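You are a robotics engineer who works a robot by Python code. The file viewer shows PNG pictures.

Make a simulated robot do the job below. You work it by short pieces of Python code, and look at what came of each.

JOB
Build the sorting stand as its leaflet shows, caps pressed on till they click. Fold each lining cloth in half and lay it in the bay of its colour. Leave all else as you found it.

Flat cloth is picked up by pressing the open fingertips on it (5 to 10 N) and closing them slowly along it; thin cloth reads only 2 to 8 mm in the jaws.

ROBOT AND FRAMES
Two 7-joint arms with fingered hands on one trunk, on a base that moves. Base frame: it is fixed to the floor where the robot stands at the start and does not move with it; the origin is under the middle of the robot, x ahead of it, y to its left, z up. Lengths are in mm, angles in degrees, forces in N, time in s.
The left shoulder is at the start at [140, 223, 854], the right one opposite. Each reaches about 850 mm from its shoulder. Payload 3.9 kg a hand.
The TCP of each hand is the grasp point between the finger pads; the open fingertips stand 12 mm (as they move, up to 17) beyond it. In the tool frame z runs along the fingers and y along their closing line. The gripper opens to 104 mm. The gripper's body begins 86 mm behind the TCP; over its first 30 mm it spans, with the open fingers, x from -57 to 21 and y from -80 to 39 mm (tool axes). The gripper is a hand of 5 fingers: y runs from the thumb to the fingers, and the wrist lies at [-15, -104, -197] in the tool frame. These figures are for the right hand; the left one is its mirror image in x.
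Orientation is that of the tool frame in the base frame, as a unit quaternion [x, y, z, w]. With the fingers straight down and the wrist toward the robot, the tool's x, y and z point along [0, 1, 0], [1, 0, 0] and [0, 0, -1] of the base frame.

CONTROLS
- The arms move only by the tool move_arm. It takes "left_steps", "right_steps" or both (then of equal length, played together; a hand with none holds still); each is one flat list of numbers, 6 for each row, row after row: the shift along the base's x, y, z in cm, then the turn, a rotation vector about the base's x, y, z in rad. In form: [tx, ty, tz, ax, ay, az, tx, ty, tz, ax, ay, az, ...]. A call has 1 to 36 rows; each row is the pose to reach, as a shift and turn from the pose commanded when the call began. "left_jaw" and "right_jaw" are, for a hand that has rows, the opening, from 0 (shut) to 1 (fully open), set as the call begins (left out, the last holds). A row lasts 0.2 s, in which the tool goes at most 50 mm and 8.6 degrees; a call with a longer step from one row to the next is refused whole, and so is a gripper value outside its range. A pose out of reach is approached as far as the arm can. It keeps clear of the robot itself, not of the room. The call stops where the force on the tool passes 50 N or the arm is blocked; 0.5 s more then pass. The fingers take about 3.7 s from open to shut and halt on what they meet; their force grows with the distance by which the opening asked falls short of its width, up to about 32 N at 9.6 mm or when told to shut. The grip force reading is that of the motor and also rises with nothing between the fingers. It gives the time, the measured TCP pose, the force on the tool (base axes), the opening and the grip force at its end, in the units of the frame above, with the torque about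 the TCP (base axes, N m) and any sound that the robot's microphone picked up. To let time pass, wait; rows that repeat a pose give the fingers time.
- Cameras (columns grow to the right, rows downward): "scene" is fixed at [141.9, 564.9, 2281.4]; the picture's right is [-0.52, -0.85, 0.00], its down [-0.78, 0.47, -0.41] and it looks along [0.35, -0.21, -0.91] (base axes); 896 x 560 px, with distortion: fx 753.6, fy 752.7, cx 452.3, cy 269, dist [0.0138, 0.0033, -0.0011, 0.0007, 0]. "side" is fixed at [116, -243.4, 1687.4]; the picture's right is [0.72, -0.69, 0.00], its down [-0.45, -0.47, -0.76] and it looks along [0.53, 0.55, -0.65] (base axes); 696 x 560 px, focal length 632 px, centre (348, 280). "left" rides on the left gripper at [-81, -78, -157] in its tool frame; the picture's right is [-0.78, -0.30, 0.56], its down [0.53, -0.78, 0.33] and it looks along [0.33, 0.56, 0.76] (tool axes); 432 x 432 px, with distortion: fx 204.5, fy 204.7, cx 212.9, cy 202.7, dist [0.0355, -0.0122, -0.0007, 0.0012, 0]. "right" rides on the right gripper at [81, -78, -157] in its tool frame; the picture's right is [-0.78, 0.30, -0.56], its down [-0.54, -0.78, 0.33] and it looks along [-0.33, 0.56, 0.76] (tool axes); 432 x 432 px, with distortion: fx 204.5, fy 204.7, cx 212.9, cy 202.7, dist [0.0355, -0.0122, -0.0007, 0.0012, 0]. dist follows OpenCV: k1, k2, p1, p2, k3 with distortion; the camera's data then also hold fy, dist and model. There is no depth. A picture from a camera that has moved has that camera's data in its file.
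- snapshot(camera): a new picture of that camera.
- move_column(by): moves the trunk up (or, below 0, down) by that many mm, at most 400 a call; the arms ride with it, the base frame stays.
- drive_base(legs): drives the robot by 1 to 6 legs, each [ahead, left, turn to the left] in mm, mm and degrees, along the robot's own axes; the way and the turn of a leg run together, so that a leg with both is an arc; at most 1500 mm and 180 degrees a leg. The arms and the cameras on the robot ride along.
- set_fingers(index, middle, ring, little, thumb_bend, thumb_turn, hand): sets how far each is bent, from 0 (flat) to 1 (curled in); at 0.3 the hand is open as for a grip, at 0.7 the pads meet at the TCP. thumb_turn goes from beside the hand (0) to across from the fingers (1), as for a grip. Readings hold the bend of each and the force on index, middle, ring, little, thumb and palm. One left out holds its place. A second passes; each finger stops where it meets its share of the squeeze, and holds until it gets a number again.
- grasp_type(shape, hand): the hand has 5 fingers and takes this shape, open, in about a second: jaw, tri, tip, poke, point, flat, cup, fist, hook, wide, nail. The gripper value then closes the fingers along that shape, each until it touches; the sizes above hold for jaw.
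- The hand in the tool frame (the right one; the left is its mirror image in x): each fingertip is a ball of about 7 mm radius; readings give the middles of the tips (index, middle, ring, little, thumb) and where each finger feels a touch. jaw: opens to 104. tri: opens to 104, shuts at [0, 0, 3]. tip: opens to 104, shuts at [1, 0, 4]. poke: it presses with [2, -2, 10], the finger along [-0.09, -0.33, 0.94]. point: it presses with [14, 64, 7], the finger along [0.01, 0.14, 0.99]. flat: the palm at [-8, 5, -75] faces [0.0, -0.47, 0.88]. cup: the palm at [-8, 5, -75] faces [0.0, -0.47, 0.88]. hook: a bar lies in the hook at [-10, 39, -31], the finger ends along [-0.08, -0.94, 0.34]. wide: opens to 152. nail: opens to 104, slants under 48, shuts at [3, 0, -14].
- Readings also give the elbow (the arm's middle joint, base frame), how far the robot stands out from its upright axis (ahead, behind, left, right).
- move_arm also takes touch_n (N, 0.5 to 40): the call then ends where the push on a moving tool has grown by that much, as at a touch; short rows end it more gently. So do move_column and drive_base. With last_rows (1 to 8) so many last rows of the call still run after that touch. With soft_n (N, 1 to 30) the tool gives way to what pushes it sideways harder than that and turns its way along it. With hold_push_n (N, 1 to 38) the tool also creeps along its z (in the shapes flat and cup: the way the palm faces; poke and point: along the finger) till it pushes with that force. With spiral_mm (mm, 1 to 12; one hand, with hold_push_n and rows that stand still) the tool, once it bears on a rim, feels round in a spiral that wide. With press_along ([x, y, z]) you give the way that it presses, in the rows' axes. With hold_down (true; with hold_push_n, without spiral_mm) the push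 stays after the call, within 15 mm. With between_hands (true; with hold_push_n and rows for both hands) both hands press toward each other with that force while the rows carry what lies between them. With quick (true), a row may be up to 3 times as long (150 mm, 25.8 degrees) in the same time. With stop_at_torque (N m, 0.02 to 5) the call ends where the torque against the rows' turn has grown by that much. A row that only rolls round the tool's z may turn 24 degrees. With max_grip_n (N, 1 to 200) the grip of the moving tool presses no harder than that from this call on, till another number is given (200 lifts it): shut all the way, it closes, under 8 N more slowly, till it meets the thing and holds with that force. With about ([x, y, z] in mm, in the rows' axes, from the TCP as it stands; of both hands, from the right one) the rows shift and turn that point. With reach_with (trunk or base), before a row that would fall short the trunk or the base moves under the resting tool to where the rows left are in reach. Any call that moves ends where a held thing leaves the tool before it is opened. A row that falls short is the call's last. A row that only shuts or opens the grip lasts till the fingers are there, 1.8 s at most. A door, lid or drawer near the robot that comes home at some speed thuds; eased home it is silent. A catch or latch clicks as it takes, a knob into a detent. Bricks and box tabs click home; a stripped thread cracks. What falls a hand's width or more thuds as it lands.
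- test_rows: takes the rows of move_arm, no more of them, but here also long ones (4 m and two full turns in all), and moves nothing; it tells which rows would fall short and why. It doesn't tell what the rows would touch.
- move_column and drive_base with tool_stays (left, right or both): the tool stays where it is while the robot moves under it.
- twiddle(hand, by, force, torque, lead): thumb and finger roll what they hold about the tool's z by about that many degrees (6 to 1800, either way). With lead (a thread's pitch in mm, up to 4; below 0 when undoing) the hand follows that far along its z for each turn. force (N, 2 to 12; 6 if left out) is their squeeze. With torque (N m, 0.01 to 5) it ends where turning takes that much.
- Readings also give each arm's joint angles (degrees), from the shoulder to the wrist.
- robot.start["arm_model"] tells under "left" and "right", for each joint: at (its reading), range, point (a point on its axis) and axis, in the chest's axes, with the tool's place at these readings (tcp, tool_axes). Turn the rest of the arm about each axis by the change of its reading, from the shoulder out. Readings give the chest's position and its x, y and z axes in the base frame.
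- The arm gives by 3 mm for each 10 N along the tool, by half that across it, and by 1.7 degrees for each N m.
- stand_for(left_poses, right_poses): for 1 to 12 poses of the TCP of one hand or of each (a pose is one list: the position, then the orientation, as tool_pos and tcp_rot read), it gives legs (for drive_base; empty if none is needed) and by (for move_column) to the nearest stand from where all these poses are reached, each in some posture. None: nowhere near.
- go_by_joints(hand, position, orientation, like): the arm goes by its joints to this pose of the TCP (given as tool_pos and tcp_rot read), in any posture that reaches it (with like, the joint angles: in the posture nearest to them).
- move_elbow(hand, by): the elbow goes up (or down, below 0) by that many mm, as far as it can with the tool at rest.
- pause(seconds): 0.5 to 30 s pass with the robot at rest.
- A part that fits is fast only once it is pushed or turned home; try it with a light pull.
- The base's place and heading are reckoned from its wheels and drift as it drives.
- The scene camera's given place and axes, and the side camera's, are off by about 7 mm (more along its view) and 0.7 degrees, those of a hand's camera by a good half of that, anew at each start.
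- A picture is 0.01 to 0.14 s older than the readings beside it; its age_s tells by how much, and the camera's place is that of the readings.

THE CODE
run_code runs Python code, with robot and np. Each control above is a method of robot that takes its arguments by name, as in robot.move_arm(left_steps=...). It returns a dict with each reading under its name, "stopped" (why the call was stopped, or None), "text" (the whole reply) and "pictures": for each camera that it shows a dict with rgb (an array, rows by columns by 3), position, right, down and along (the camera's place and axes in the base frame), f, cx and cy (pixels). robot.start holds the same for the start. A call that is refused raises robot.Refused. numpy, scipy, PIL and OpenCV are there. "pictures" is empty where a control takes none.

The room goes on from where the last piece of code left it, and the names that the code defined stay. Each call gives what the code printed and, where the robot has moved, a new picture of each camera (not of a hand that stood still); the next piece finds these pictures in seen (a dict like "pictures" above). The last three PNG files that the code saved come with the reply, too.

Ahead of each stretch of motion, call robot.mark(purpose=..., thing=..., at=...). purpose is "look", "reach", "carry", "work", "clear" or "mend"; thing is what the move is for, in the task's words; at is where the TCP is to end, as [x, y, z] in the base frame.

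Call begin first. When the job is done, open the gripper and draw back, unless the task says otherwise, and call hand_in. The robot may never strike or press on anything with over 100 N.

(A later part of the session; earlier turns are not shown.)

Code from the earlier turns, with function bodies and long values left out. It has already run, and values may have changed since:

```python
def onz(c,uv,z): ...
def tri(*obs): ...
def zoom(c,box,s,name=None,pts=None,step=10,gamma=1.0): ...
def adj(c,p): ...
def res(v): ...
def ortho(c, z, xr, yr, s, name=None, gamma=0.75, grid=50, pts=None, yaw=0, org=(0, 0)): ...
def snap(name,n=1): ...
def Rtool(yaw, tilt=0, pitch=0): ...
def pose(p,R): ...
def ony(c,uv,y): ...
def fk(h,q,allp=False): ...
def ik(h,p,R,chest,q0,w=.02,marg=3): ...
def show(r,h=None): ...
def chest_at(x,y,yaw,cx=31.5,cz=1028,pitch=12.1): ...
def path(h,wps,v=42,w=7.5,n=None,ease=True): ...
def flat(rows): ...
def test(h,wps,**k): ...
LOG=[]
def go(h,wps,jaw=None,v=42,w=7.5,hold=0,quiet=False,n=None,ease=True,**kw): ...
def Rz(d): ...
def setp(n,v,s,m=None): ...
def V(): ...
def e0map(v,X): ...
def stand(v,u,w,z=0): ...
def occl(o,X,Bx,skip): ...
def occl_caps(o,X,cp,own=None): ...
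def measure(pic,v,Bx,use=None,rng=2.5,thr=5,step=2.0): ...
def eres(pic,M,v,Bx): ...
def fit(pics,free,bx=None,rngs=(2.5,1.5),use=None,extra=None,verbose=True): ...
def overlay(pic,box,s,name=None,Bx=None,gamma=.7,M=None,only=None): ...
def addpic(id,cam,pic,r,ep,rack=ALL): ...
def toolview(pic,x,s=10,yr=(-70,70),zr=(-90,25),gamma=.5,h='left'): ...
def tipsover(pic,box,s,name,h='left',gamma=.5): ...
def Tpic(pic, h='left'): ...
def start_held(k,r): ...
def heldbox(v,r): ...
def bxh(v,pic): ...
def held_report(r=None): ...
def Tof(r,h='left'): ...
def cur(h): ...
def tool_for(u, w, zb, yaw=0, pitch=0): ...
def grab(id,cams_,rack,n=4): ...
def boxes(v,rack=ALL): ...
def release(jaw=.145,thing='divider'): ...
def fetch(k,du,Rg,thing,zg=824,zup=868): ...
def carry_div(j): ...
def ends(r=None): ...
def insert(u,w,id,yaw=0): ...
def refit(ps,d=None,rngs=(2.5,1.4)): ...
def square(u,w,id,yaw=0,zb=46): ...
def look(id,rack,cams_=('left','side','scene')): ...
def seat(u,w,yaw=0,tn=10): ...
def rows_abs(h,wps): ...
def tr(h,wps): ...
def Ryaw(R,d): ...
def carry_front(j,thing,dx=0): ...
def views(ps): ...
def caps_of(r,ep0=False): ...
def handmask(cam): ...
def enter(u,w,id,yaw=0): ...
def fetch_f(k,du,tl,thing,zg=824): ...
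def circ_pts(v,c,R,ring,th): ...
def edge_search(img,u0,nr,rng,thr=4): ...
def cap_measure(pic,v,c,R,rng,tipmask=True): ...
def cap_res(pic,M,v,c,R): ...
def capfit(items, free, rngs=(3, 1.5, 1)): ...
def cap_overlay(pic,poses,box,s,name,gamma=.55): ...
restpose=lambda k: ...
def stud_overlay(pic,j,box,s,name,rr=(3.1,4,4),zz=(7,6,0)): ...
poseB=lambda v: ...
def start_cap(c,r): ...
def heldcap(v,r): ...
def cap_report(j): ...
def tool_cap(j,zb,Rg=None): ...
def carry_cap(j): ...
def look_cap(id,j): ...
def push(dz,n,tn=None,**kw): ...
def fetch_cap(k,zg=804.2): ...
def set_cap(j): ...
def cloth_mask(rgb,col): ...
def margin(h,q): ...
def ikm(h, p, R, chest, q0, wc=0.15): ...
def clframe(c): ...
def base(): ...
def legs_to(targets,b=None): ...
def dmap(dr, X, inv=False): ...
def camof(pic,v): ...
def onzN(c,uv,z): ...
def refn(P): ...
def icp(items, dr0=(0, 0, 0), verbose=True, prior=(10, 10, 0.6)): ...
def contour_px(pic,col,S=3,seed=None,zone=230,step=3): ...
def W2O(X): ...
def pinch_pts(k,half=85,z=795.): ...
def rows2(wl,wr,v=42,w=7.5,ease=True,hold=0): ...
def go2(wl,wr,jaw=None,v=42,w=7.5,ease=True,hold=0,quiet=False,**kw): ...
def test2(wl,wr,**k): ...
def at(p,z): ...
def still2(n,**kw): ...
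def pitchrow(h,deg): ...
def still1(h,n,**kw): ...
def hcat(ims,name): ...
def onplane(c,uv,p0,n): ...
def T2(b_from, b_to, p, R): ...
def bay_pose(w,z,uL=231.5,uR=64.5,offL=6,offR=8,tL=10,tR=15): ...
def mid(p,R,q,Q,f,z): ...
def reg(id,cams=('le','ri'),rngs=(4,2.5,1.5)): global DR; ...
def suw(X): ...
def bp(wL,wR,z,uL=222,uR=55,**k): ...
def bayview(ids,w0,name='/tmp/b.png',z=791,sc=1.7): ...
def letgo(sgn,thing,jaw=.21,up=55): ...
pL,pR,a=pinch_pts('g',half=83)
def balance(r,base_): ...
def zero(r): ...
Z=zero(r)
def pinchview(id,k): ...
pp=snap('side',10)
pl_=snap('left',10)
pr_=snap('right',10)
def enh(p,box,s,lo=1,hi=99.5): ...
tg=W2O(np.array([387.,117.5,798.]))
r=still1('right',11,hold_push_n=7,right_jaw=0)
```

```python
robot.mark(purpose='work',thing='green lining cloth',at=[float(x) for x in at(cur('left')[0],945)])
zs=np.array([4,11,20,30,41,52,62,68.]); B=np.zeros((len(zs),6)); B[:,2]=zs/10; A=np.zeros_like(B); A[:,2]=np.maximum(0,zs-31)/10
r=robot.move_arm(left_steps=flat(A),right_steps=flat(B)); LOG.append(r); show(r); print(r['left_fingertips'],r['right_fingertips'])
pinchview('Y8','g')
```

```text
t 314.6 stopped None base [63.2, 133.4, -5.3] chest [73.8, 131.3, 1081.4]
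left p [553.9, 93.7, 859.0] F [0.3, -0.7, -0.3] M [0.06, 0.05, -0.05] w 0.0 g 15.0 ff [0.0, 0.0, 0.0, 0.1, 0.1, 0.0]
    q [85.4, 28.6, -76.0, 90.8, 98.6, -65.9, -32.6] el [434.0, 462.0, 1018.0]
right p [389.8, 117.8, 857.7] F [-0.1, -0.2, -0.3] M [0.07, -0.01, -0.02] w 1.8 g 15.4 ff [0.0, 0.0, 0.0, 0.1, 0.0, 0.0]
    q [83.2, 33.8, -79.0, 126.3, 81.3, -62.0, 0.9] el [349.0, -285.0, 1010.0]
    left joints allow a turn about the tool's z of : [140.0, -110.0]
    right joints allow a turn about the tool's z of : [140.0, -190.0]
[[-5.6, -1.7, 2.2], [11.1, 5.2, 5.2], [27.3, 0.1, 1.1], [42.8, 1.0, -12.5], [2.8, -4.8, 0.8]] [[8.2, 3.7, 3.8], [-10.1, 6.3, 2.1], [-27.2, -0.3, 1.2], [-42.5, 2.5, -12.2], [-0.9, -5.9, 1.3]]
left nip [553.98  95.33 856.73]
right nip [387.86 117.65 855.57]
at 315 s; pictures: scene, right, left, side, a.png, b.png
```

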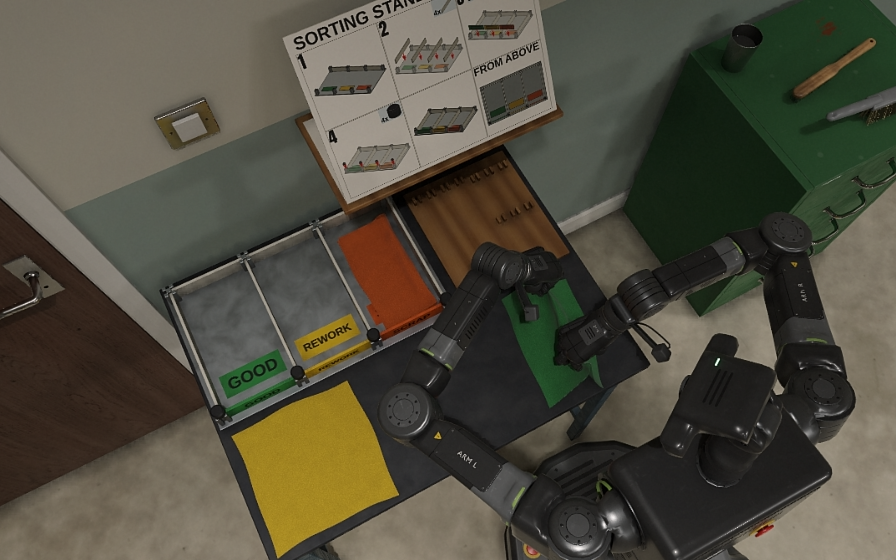

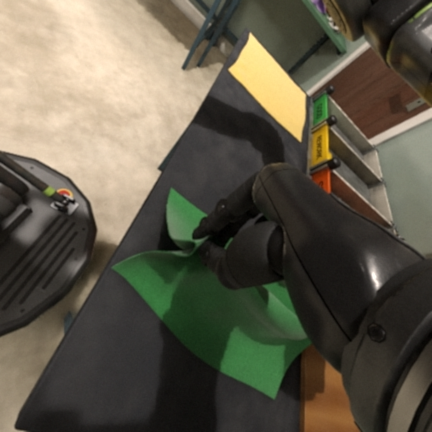

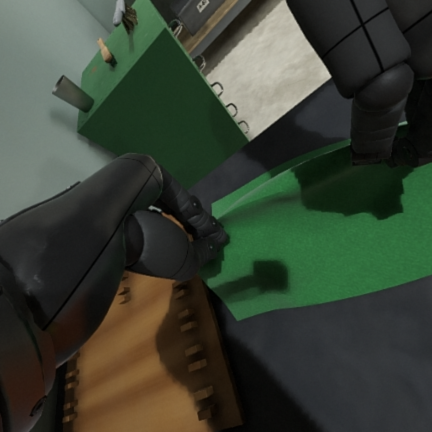

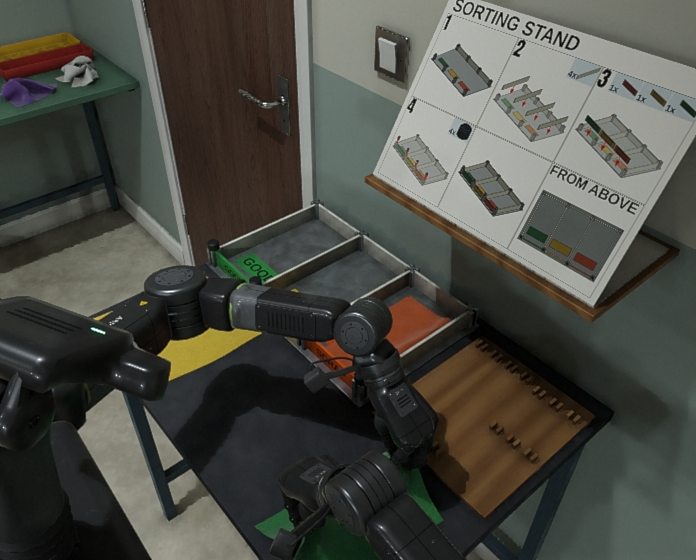

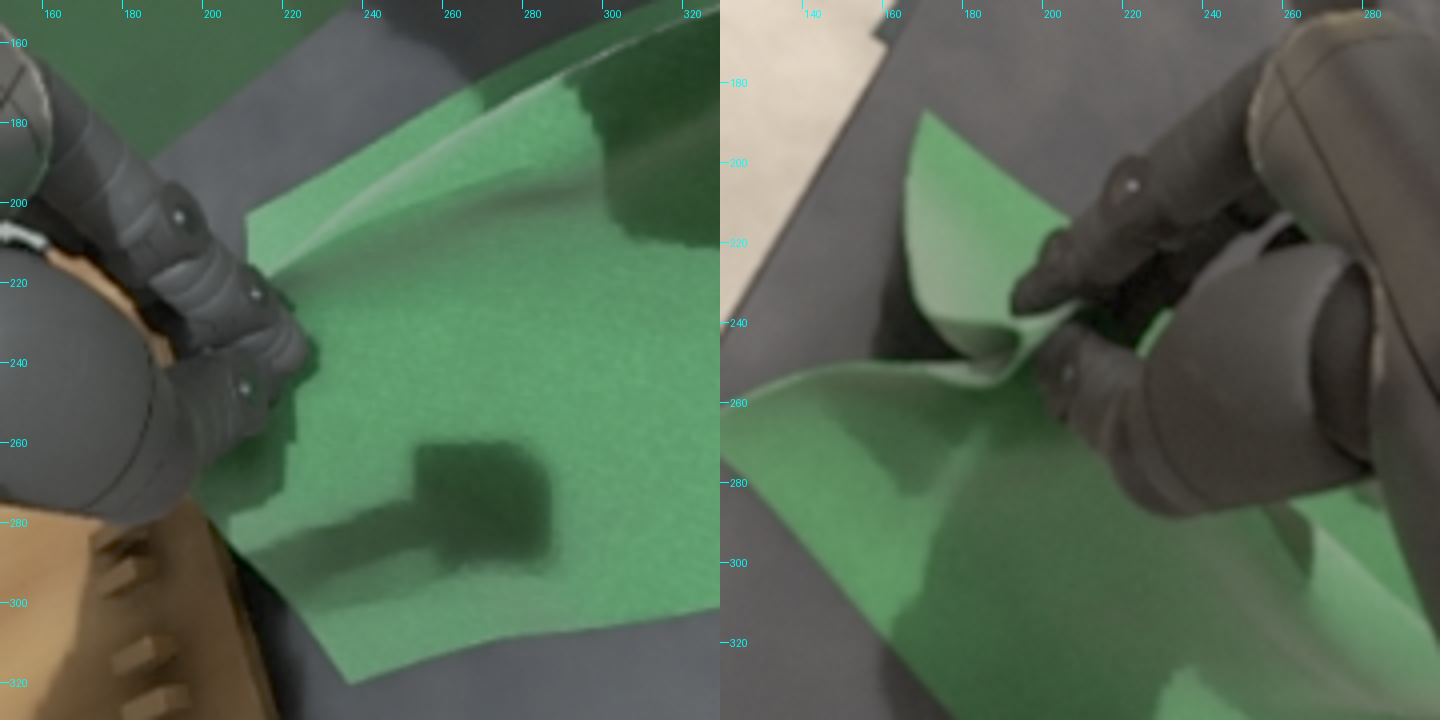

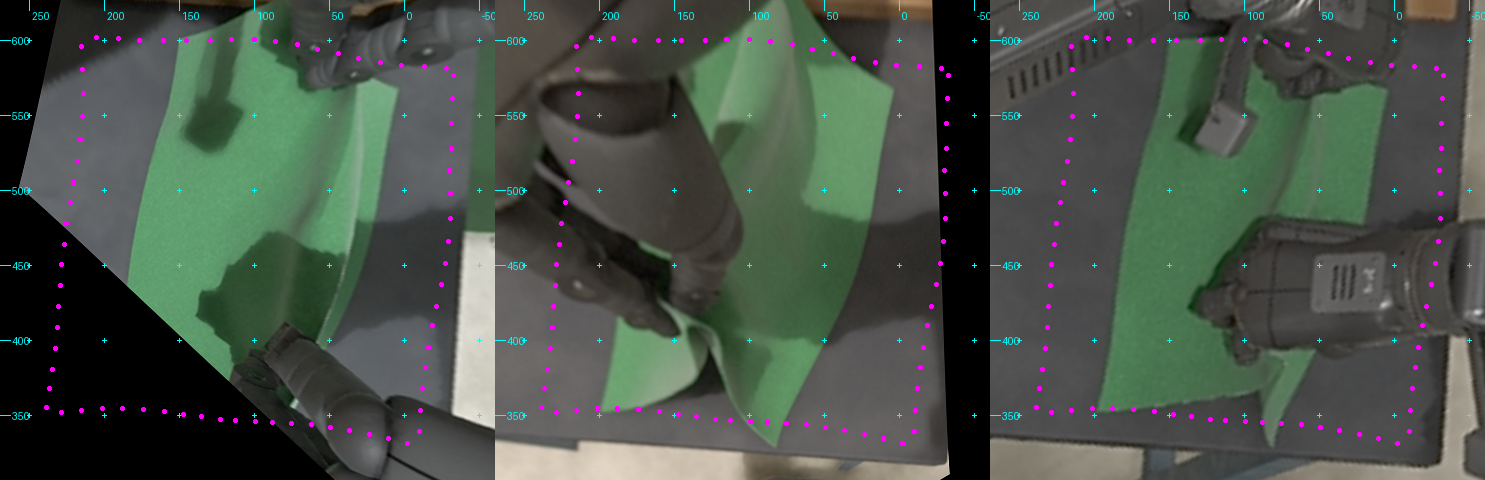

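```python
p,R=cur('left')
robot.mark(purpose='mend',thing='green lining cloth',at=[float(x) for x in p+[0,-10,-20]])
r=go('left',[(p+[0,-6,-20],R)],n=3)
p,R=cur('left'); r=go('left',[(p+[0,-4,4],R)],n=9,jaw=.6)
pinchview('Y9','g')
```

```text
t 315.6 stopped None base [63.2, 133.4, -5.3] chest [73.8, 131.3, 1081.4]
left p [553.2, 88.5, 838.7] F [0.4, -0.2, -0.2] M [0.02, 0.07, -0.04] w 0.0 g 15.1 ff [0.1, 0.0, 0.1, 0.0, 0.0, 0.1]
    q [83.5, 27.8, -76.8, 90.1, 97.0, -64.3, -33.1] el [434.0, 458.0, 1008.0]
    left joints allow a turn about the tool's z of : [140.0, -100.0]
t 318.6 stopped None base [63.2, 133.4, -5.3] chest [73.8, 131.3, 1081.4]
left p [554.0, 84.3, 842.0] F [0.2, -0.2, -0.2] M [0.02, 0.04, -0.02] w 60.6 g 0.1 ff [0.0, 0.0, 0.0, 0.0, 0.1, 0.1]
    q [83.8, 27.1, -76.6, 89.6, 96.9, -64.6, -32.8] el [435.0, 454.0, 1009.0]
    left joints allow a turn about the tool's z of : [130.0, -100.0]
left nip [552.91  84.98 838.72]
right nip [387.95 117.55 855.17]
at 319 s; pictures: scene, left, side, a.png, b.png
```

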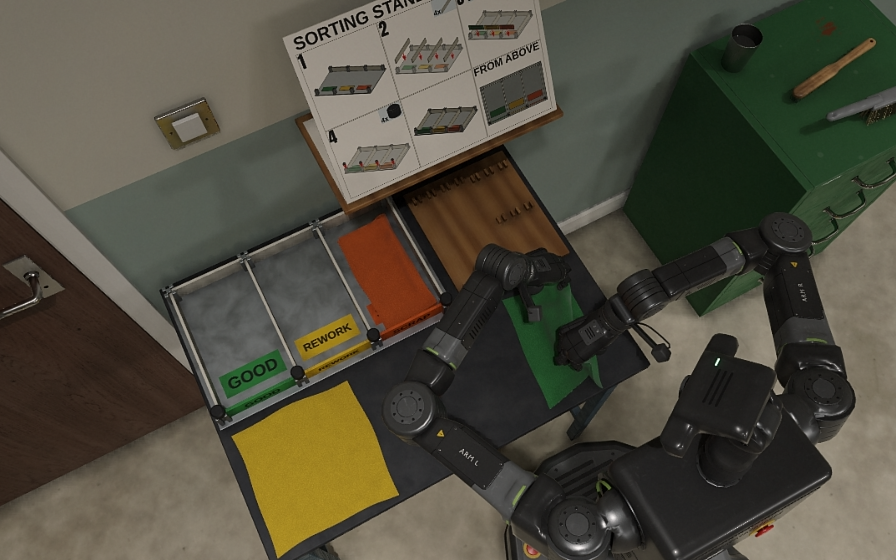

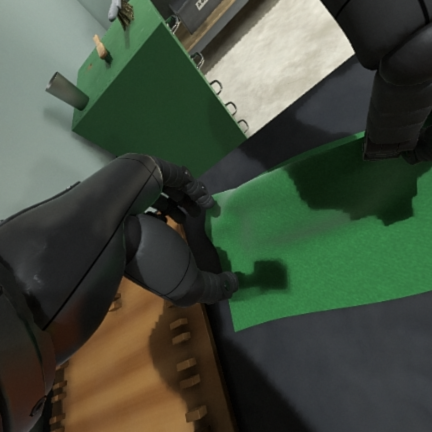

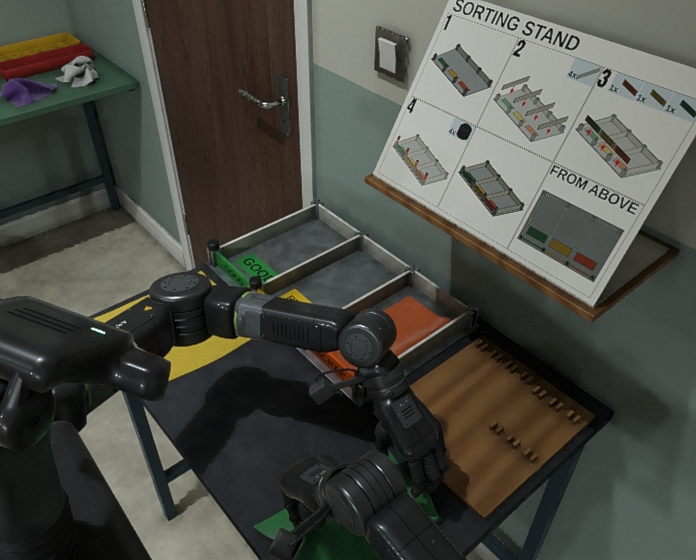

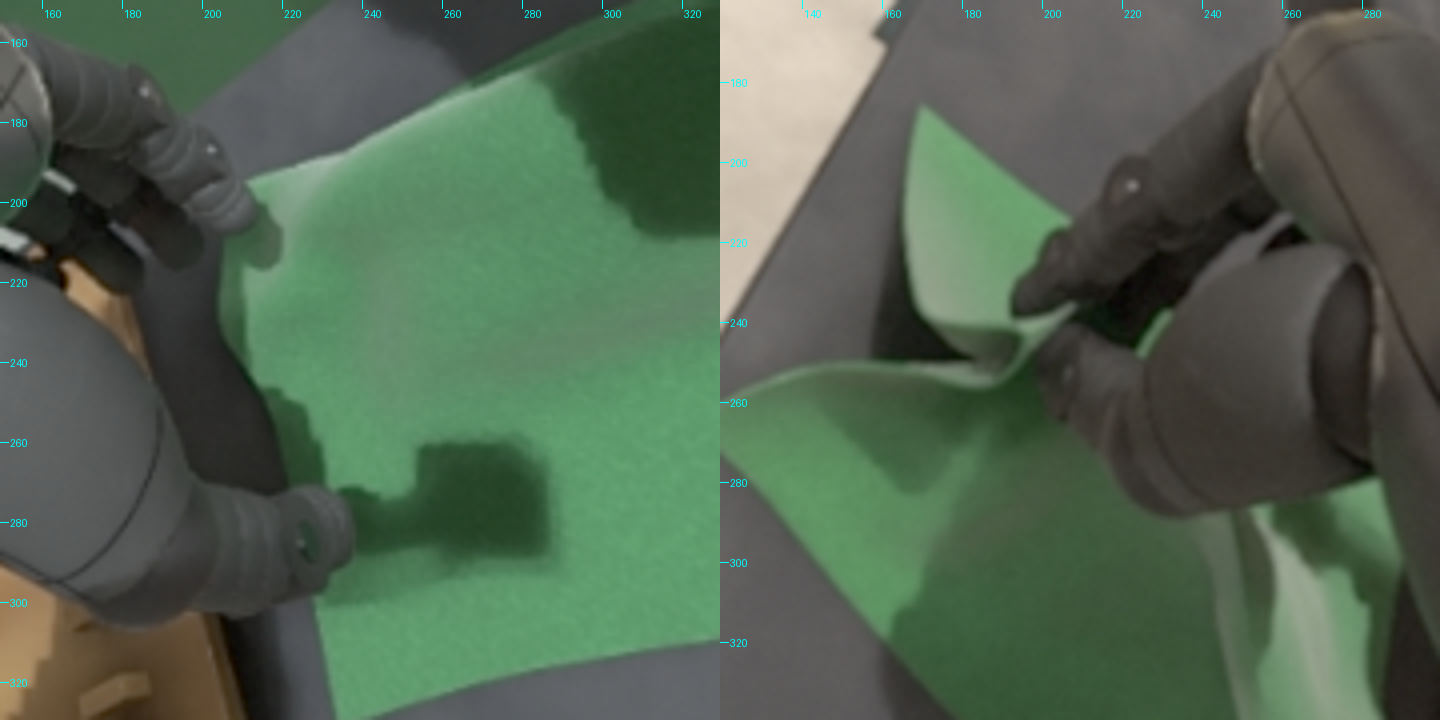

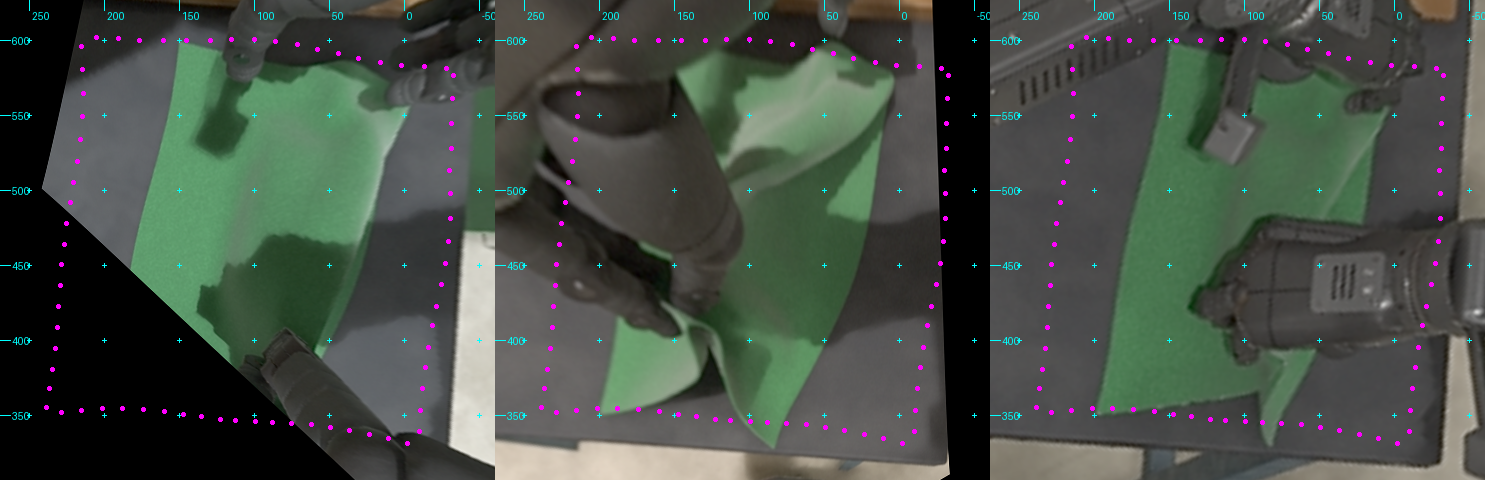

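```python
tg=W2O(np.array([553.,99.,798.])); Rd=Rtool(a-90,0,-3)
robot.mark(purpose='mend',thing='green lining cloth',at=[float(x) for x in tg+[-18,85,-5]])
r=go('left',[(at(tg,832),Rd),(tg,Rd)],jaw=.25,n=8,ease=False); Z['left']=zero(r)['left']
r=still1('left',4,hold_push_n=5); balance(r,Z)
n=11; s=np.linspace(0,1,n+1)[1:]; s=.6*s+.4*(3*s*s-2*s**3); A=np.zeros((n,6)); A[:,1]=8.5*s; A[:,0]=-1.8*s*s
r=robot.move_arm(left_steps=flat(A),hold_push_n=5); LOG.append(r); show(r)
pinchview('X0','g')
```

```text
t 320.5 stopped None base [63.2, 133.4, -5.3] chest [73.8, 131.5, 1081.3]
left p [555.6, 99.1, 798.8] F [0.4, -0.5, 0.0] M [0.07, 0.06, -0.05] w 27.5 g 0.1 ff [0.0, 0.1, 0.1, 0.0, 0.1, 0.1]
    q [78.5, 30.0, -77.2, 89.4, 97.1, -59.8, -38.8] el [422.0, 471.0, 984.0]
    left joints allow a turn about the tool's z of : [140.0, -80.0]
t 321.6 stopped None base [63.2, 133.4, -5.3] chest [73.2, 131.6, 1081.5]
left p [555.7, 98.3, 792.9] F [0.8, 0.6, 5.9] M [0.22, 0.05, -0.06] w 27.8 g 0.0 ff [0.0, 0.1, 0.1, 0.0, 2.9, 0.0]
    q [77.8, 29.8, -77.4, 89.0, 96.6, -59.3, -39.1] el [422.0, 469.0, 981.0]
    left_mean force : [0.56, -0.17, 1.49]
    left_touch : [None, None, None, None, [-2.7, -24.0, 12.7]]
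    right_mean force : [-0.02, -0.07, -0.23]
    left joints allow a turn about the tool's z of : [140.0, -70.0]
left push 5.9 centre of push along tool y -23.7 tips [[-6.0, 19.6, 4.4], [10.9, 20.4, 3.9], [27.6, 20.8, 0.7], [42.8, 22.6, -12.1], [-0.3, -21.4, 3.6]]
right push -0.5 centre of push along tool y -146.9 tips [[8.2, 3.7, 3.8], [-10.1, 6.3, 2.1], [-27.2, -0.3, 1.2], [-43.0, 1.6, -11.9], [-0.9, -5.9, 1.3]]
t 324.4 stopped None base [63.2, 133.5, -5.3] chest [73.3, 132.3, 1081.3]
left p [537.8, 184.5, 792.0] F [0.5, 0.7, 1.4] M [0.06, 0.01, -0.02] w 26.7 g 7.3 ff [0.0, 0.0, 0.0, 0.0, 1.1, 0.1]
    q [74.2, 43.6, -73.9, 98.3, 99.8, -61.3, -44.5] el [382.0, 540.0, 982.0]
right p [389.6, 117.9, 857.0] F [-0.2, 0.0, -0.3] M [0.05, -0.04, -0.03] w 1.8 g 14.8 ff [0.0, 0.1, 0.1, 0.0, 0.0, 0.0]
    q [83.1, 33.9, -79.0, 126.2, 81.4, -62.0, 0.7] el [349.0, -285.0, 1009.0]
    left_touch : [None, None, None, None, [-3.4, -18.6, 10.6]]
    left joints allow a turn about the tool's z of : [140.0, -120.0]
left nip [536.17 184.1  789.73]
right nip [387.66 117.75 854.87]
at 325 s; pictures: scene, left, side, a.png, b.png
```

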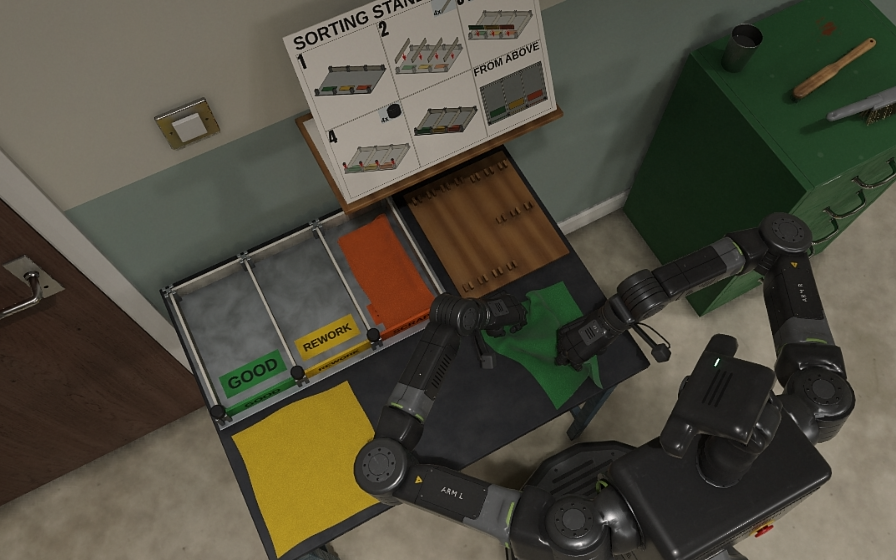

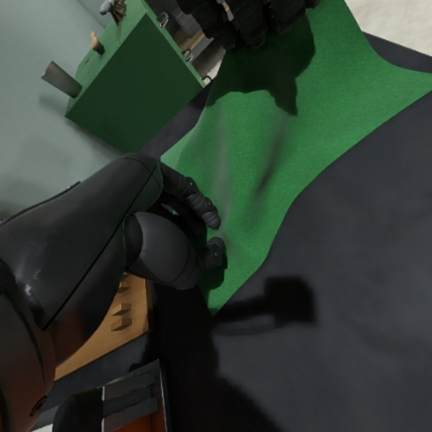

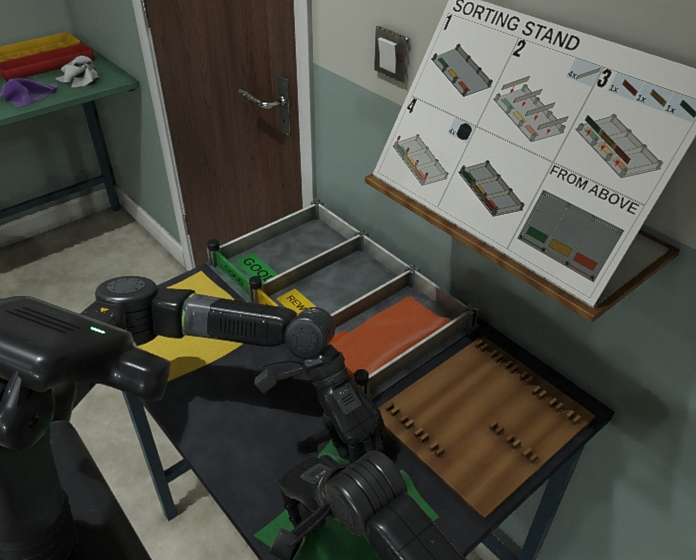

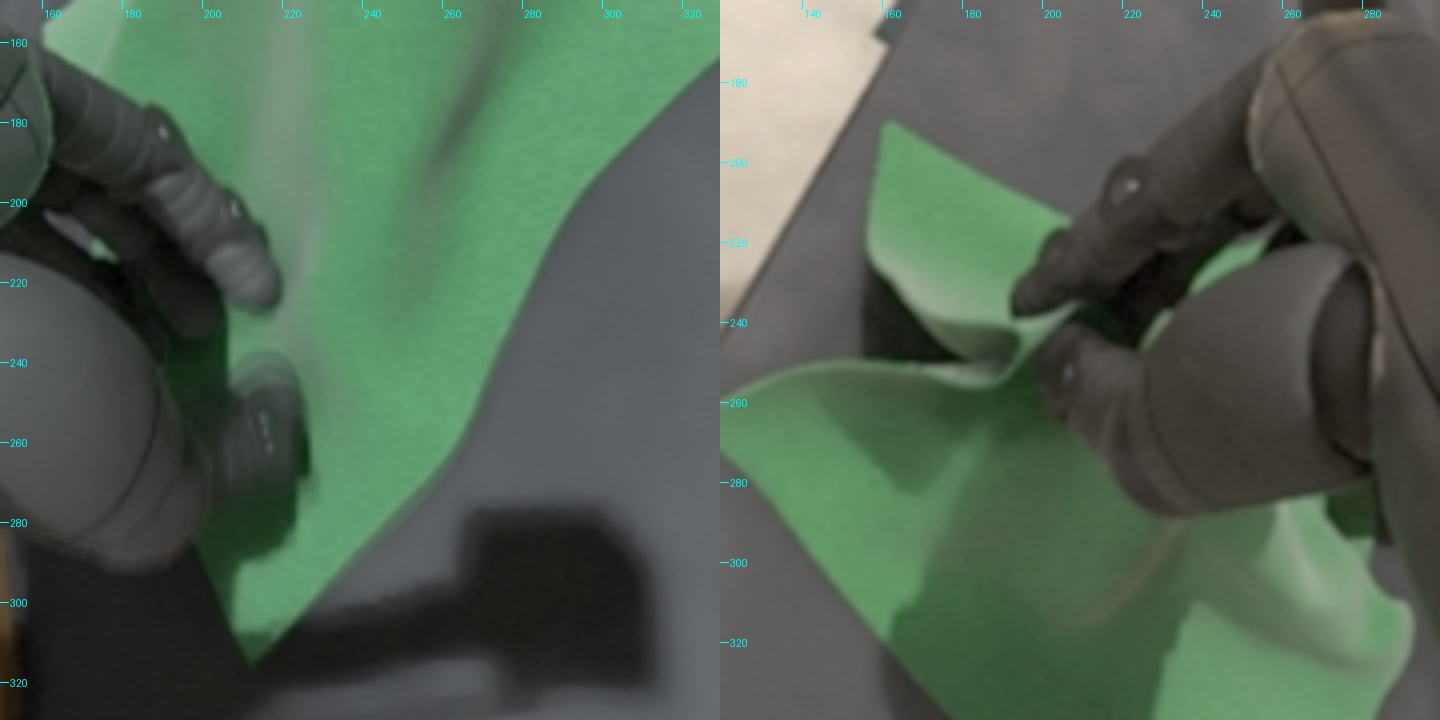

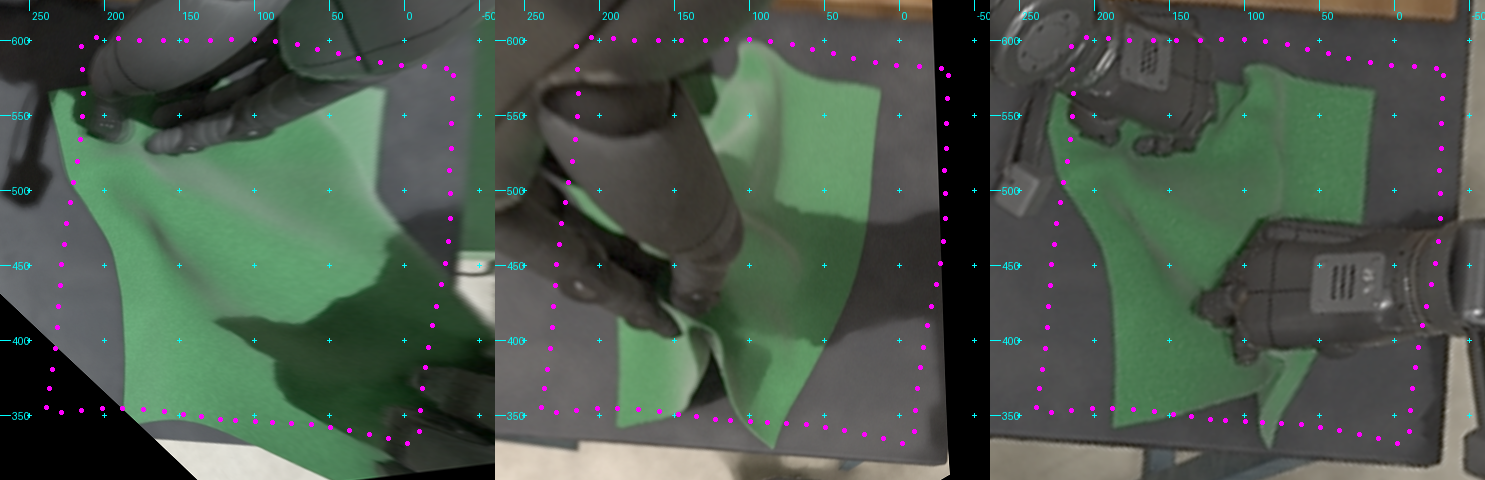

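```python
p,R=cur('left'); tg=W2O(np.array([524.,112.,798.])); Rp=Rtool(-92,0,0)
robot.mark(purpose='mend',thing='green lining cloth',at=[float(x) for x in tg])
r=go('left',[(p+[0,0,14],R)],n=2,quiet=True)
r=go('left',[(p+[-3,-14,40],Rp),(at(tg,842),Rp)],jaw=.79,n=8)
pinchview('X1','g')
```

```text
t 327.7 stopped None base [63.2, 133.4, -5.3] chest [73.7, 131.3, 1081.3]
left p [526.5, 110.9, 842.1] F [0.2, -0.2, 0.3] M [0.05, 0.02, -0.02] w 81.9 g 0.0 ff [0.0, 0.1, 0.1, 0.1, 0.0, 0.1]
    q [81.5, 33.4, -74.8, 100.3, 92.2, -64.4, -24.6] el [420.0, 488.0, 1002.0]
    left joints allow a turn about the tool's z of : [150.0, -100.0]
left nip [524.77 111.48 838.65]
right nip [387.66 116.85 854.97]
at 328 s; pictures: scene, left, side, a.png, b.png
```

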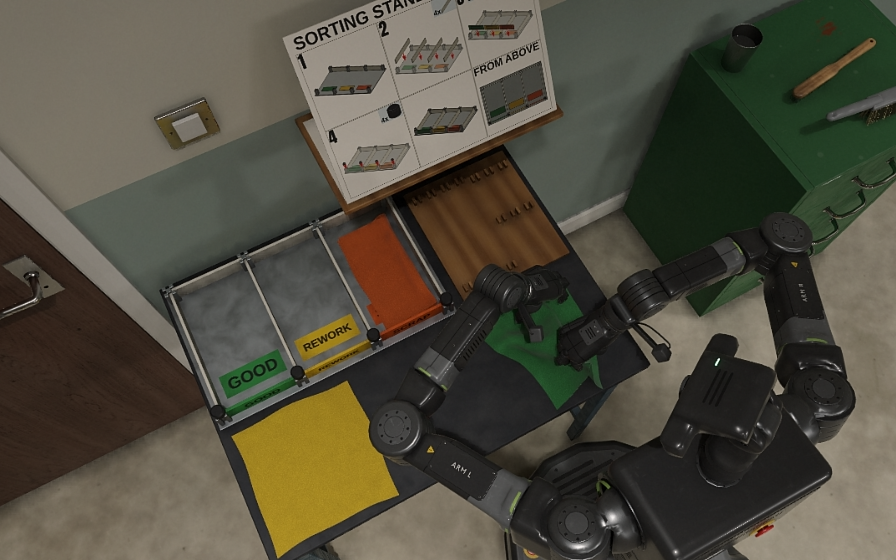

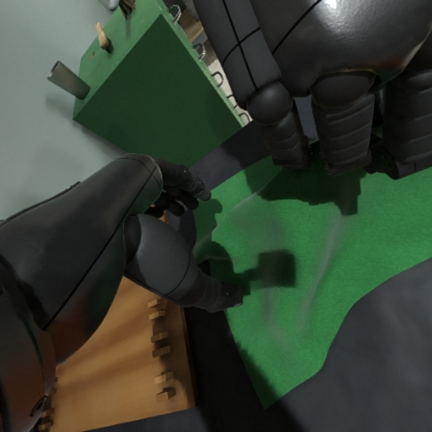

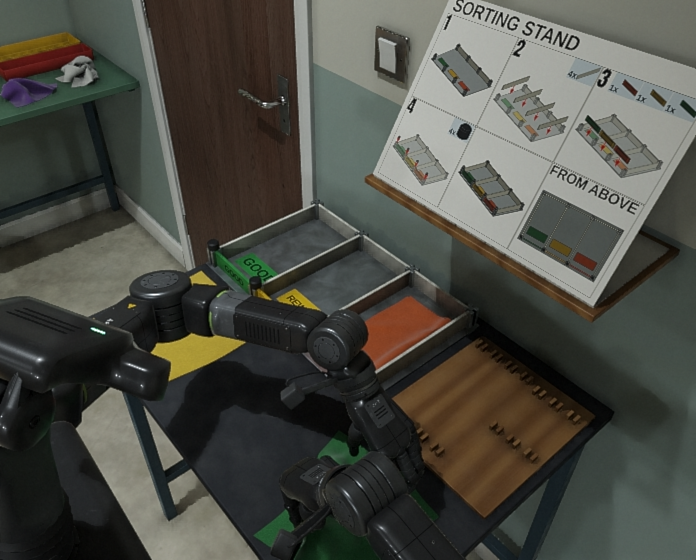

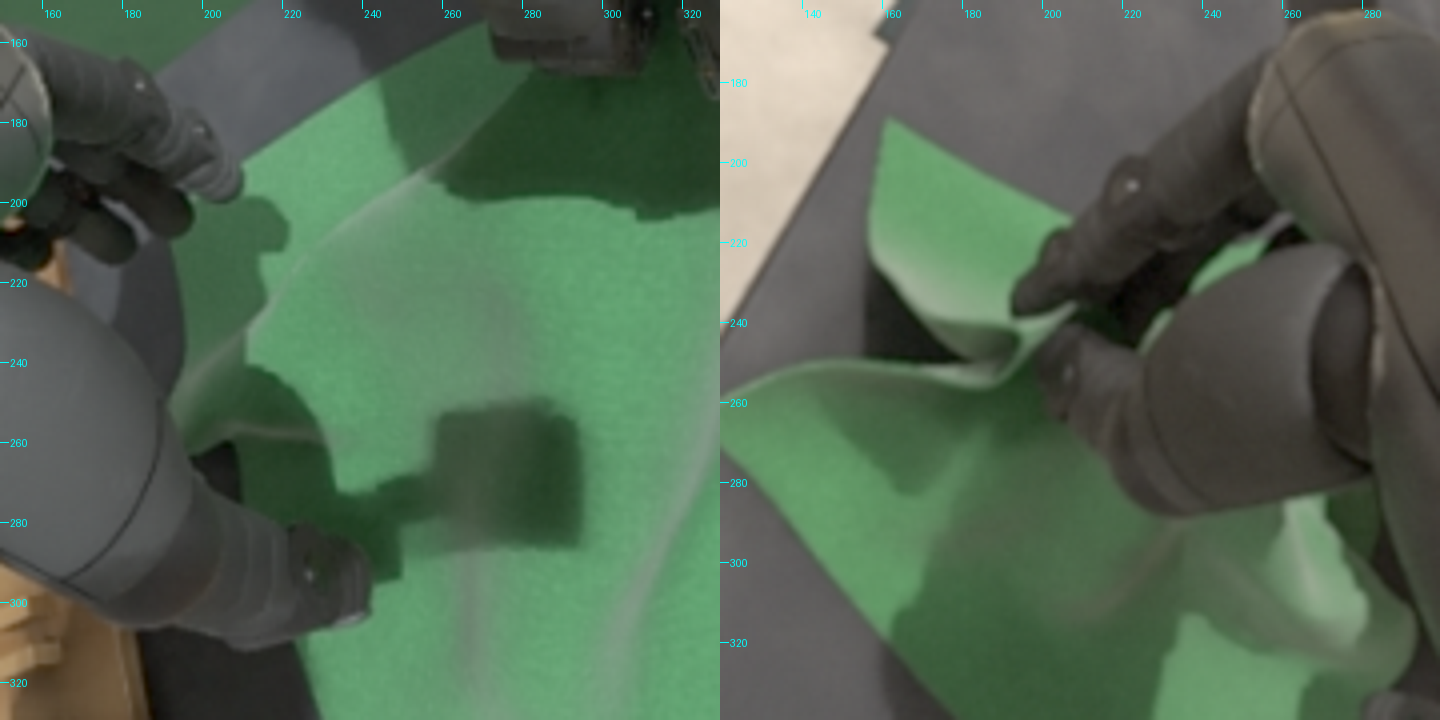

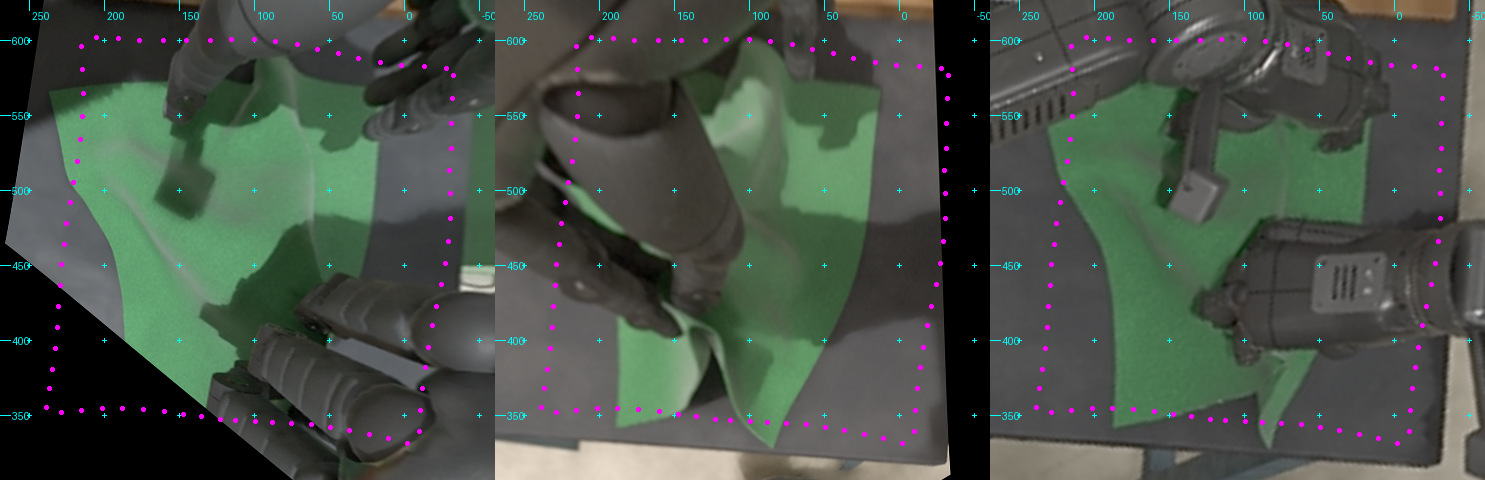

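```python
tg=W2O(np.array([533.,113.,798.])); pr,Rr=cur('right')
wl=[(at(tg,820),Rp),(tg,Rp)]; wr=[(pr+[-10,0,0],Rr)]
test2(wl,wr,v=12)
r=go2(wl,wr,v=12); Z=zero(r)
r=still1('left',4,hold_push_n=7); balance(r,Z)
pinchview('X2','g')
```

```text
5 rows: every row is in reach
left fingertips at the last pose, as now bent (base frame): [[528.0, 65.0, 794.0], [545.0, 64.0, 794.0], [562.0, 64.0, 798.0], [577.0, 62.0, 813.0], [538.0, 162.0, 794.0]]
right fingertips at the last pose, as now bent (base frame): [[371.0, 121.0, 853.0], [391.0, 123.0, 855.0], [406.0, 114.0, 856.0], [422.0, 114.0, 869.0], [380.0, 111.0, 856.0]]
t 329.0 stopped None base [63.2, 133.4, -5.3] chest [73.7, 131.5, 1081.5]
left p [536.3, 112.5, 797.9] F [0.6, -0.5, -0.1] M [0.07, 0.07, -0.05] w 81.9 g 0.0 ff [0.1, 0.0, 0.0, 0.0, 0.0, 0.1]
    q [77.7, 32.9, -77.0, 96.2, 91.6, -60.5, -30.3] el [415.0, 486.0, 983.0]
right p [380.1, 117.0, 857.5] F [0.0, -0.2, -0.2] M [0.05, -0.02, 0.0] w 1.8 g 15.0 ff [0.0, 0.0, 0.1, 0.1, 0.0, 0.0]
    q [83.0, 34.2, -79.1, 128.2, 80.3, -62.2, 2.7] el [347.0, -287.0, 1009.0]
    left joints allow a turn about the tool's z of : [150.0, -70.0]
    right joints allow a turn about the tool's z of : [140.0, -190.0]
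t 330.4 stopped None base [63.2, 133.4, -5.3] chest [72.7, 131.7, 1081.6]
left p [536.1, 112.7, 791.7] F [-0.2, 0.7, 7.9] M [-0.14, 0.02, -0.04] w 81.8 g 0.0 ff [0.0, 0.0, 0.1, 0.0, 0.0, 0.0]
    q [76.8, 33.0, -77.0, 96.0, 91.2, -59.7, -31.1] el [414.0, 486.0, 979.0]
    left_mean force : [0.47, 0.06, 3.61]
    right_mean force : [-0.01, -0.19, -0.27]
    left joints allow a turn about the tool's z of : [150.0, -70.0]
left push 8.0 centre of push along tool y 27.4 tips [[-5.9, 48.3, 3.6], [11.4, 46.8, 4.5], [28.0, 48.2, -0.3], [42.5, 49.0, -15.2], [-0.1, -48.8, 3.1]]
right push -0.0 centre of push along tool y 45200.3 tips [[8.2, 3.7, 3.8], [-10.1, 6.3, 2.1], [-26.4, 0.5, 0.8], [-43.0, 1.6, -11.9], [-0.9, -5.9, 1.3]]
left nip [534.63 113.6  788.12]
right nip [377.65 117.15 855.37]
at 330 s; pictures: scene, right, left, side, a.png, b.png
```

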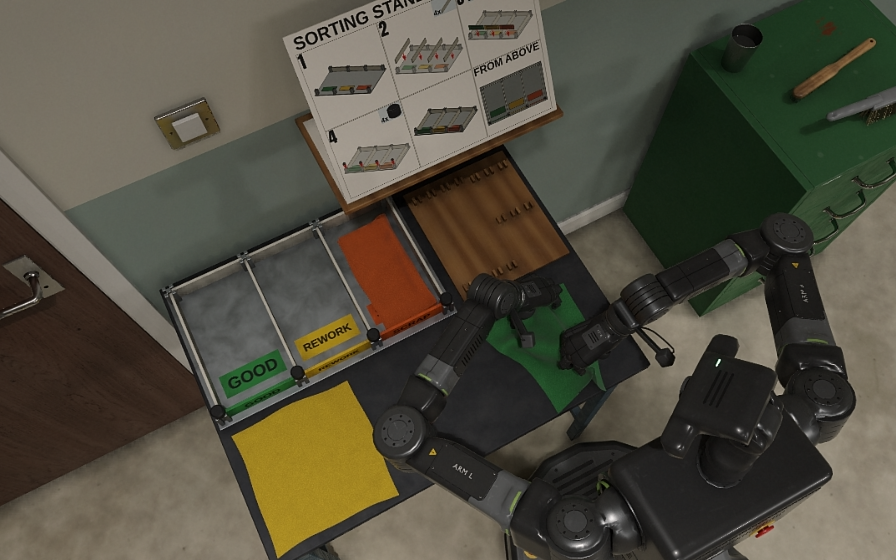

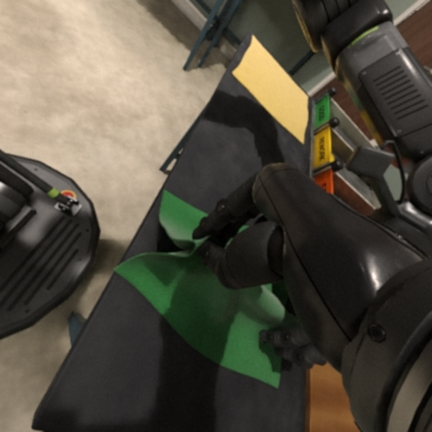

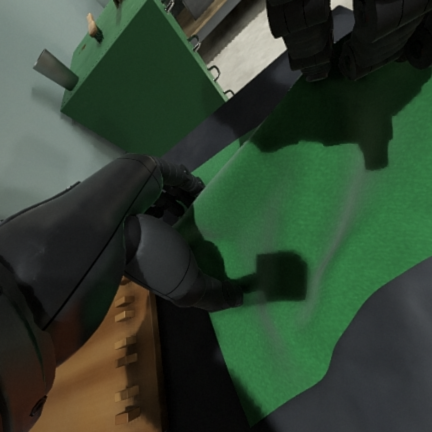

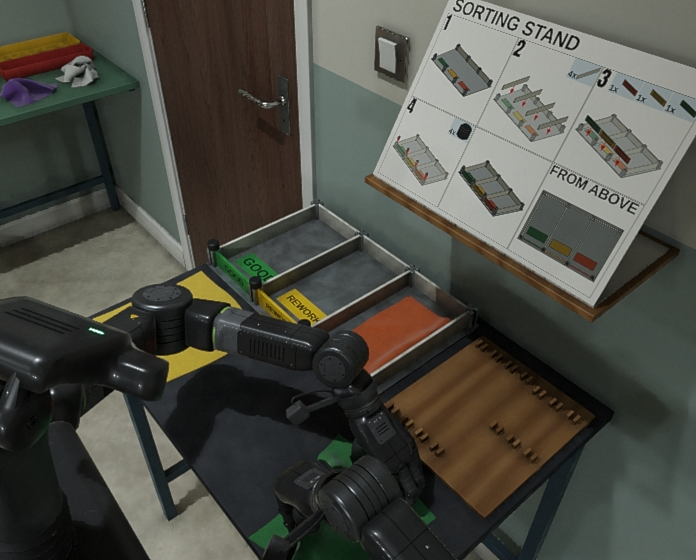

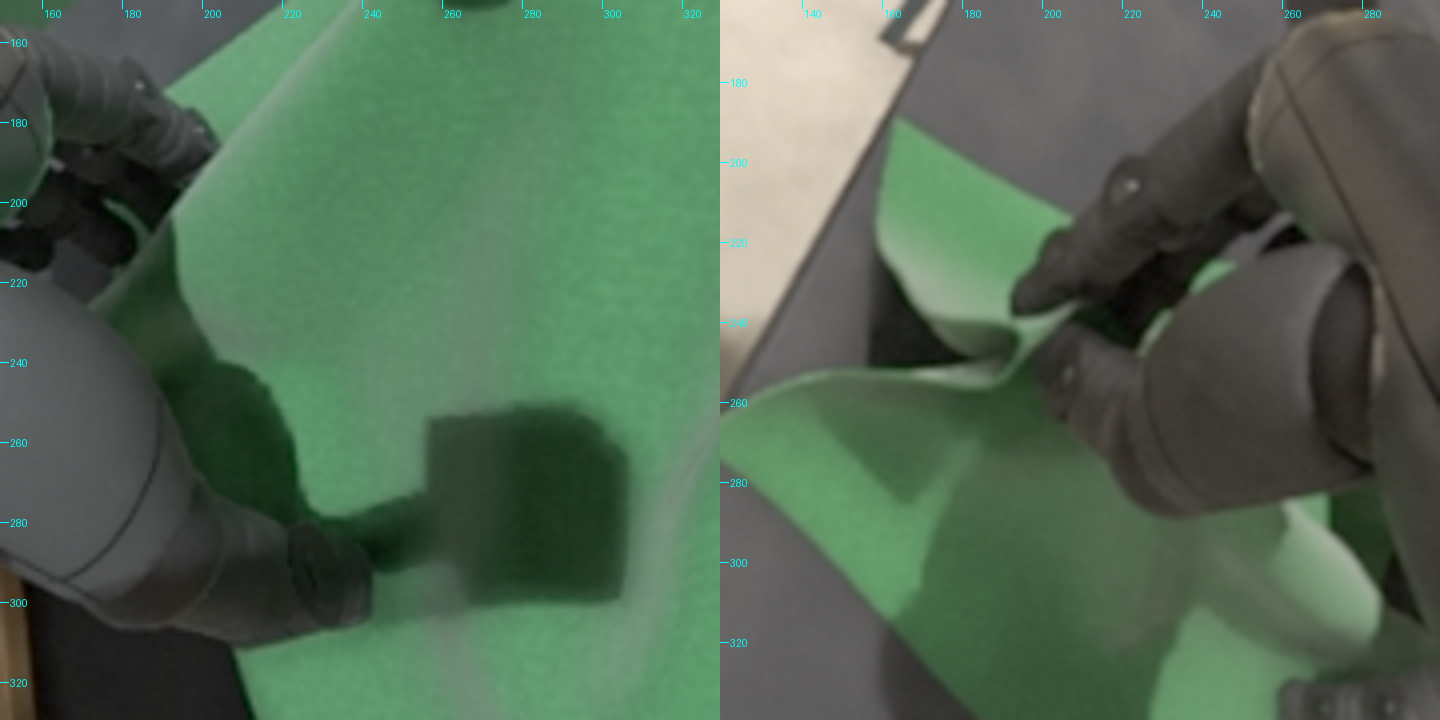

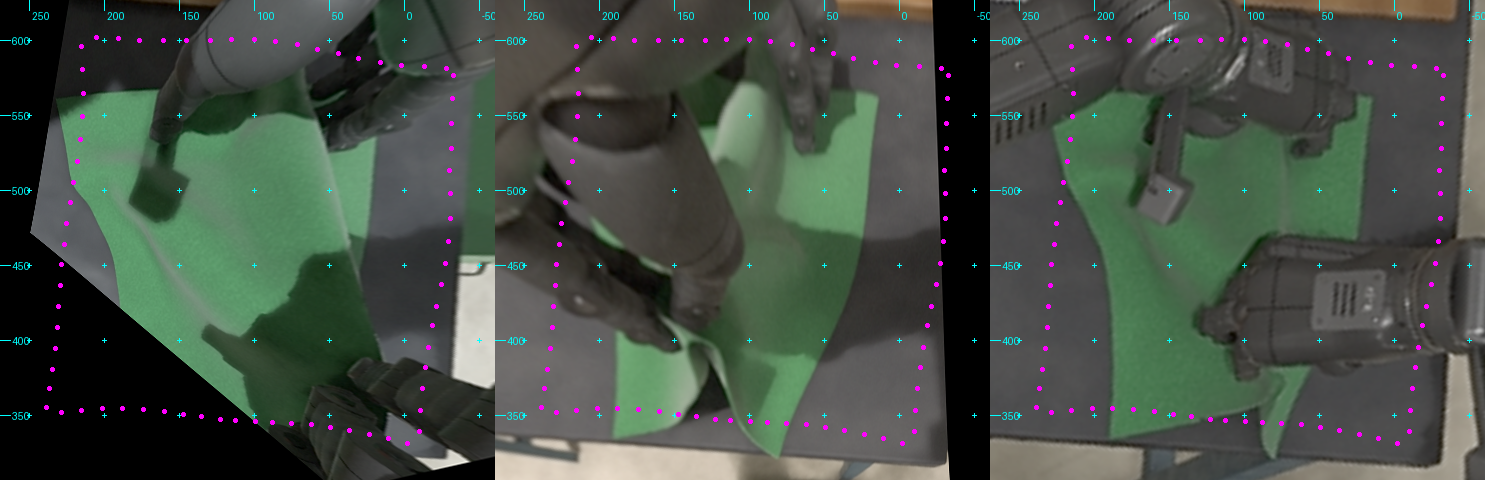

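```python
n=8
r=robot.move_arm(left_steps=flat(np.tile(pitchrow('left',-.5),(n,1))),left_jaw=.36,hold_push_n=7); LOG.append(r); show(r,'left'); balance(r,Z)
pinchview('X3','g')
```

```text
t 332.5 stopped stopped in row 8 (left hand): the held thing left the tool; the commanded pose is now the measured one base [63.2, 133.3, -5.3] chest [73.2, 131.0, 1081.5]
left p [536.4, 109.9, 792.8] F [0.2, -2.6, 3.7] M [-0.01, 0.03, -0.06] w 35.8 g 0.1 ff [0.0, 0.0, 0.0, 0.1, 0.0, 0.1]
    q [76.7, 32.8, -76.8, 96.0, 91.2, -59.5, -31.2] el [414.0, 486.0, 979.0]
    left_mean force : [0.28, 0.38, 6.99]
    right_mean force : [-0.01, -0.12, -0.17]
    left joints allow a turn about the tool's z of : [150.0, -70.0]
    stopped in row 8 (left hand) : the held thing left the tool; the commanded pose is now the measured one
left push 3.8 centre of push along tool y 14.4 tips [[-6.2, 26.2, 3.7], [10.5, 25.9, 5.3], [27.5, 26.1, 0.2], [42.8, 28.3, -12.2], [0.2, -25.3, 3.3]]
right push 0.3 centre of push along tool y -130.0 tips [[8.2, 3.7, 3.8], [-10.1, 6.3, 2.1], [-26.4, 0.5, 0.8], [-43.0, 1.6, -11.9], [-0.9, -5.9, 1.3]]
left nip [534.74 109.78 788.91]
right nip [377.56 116.35 855.27]
at 333 s; pictures: scene, left, side, a.png, b.png
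```

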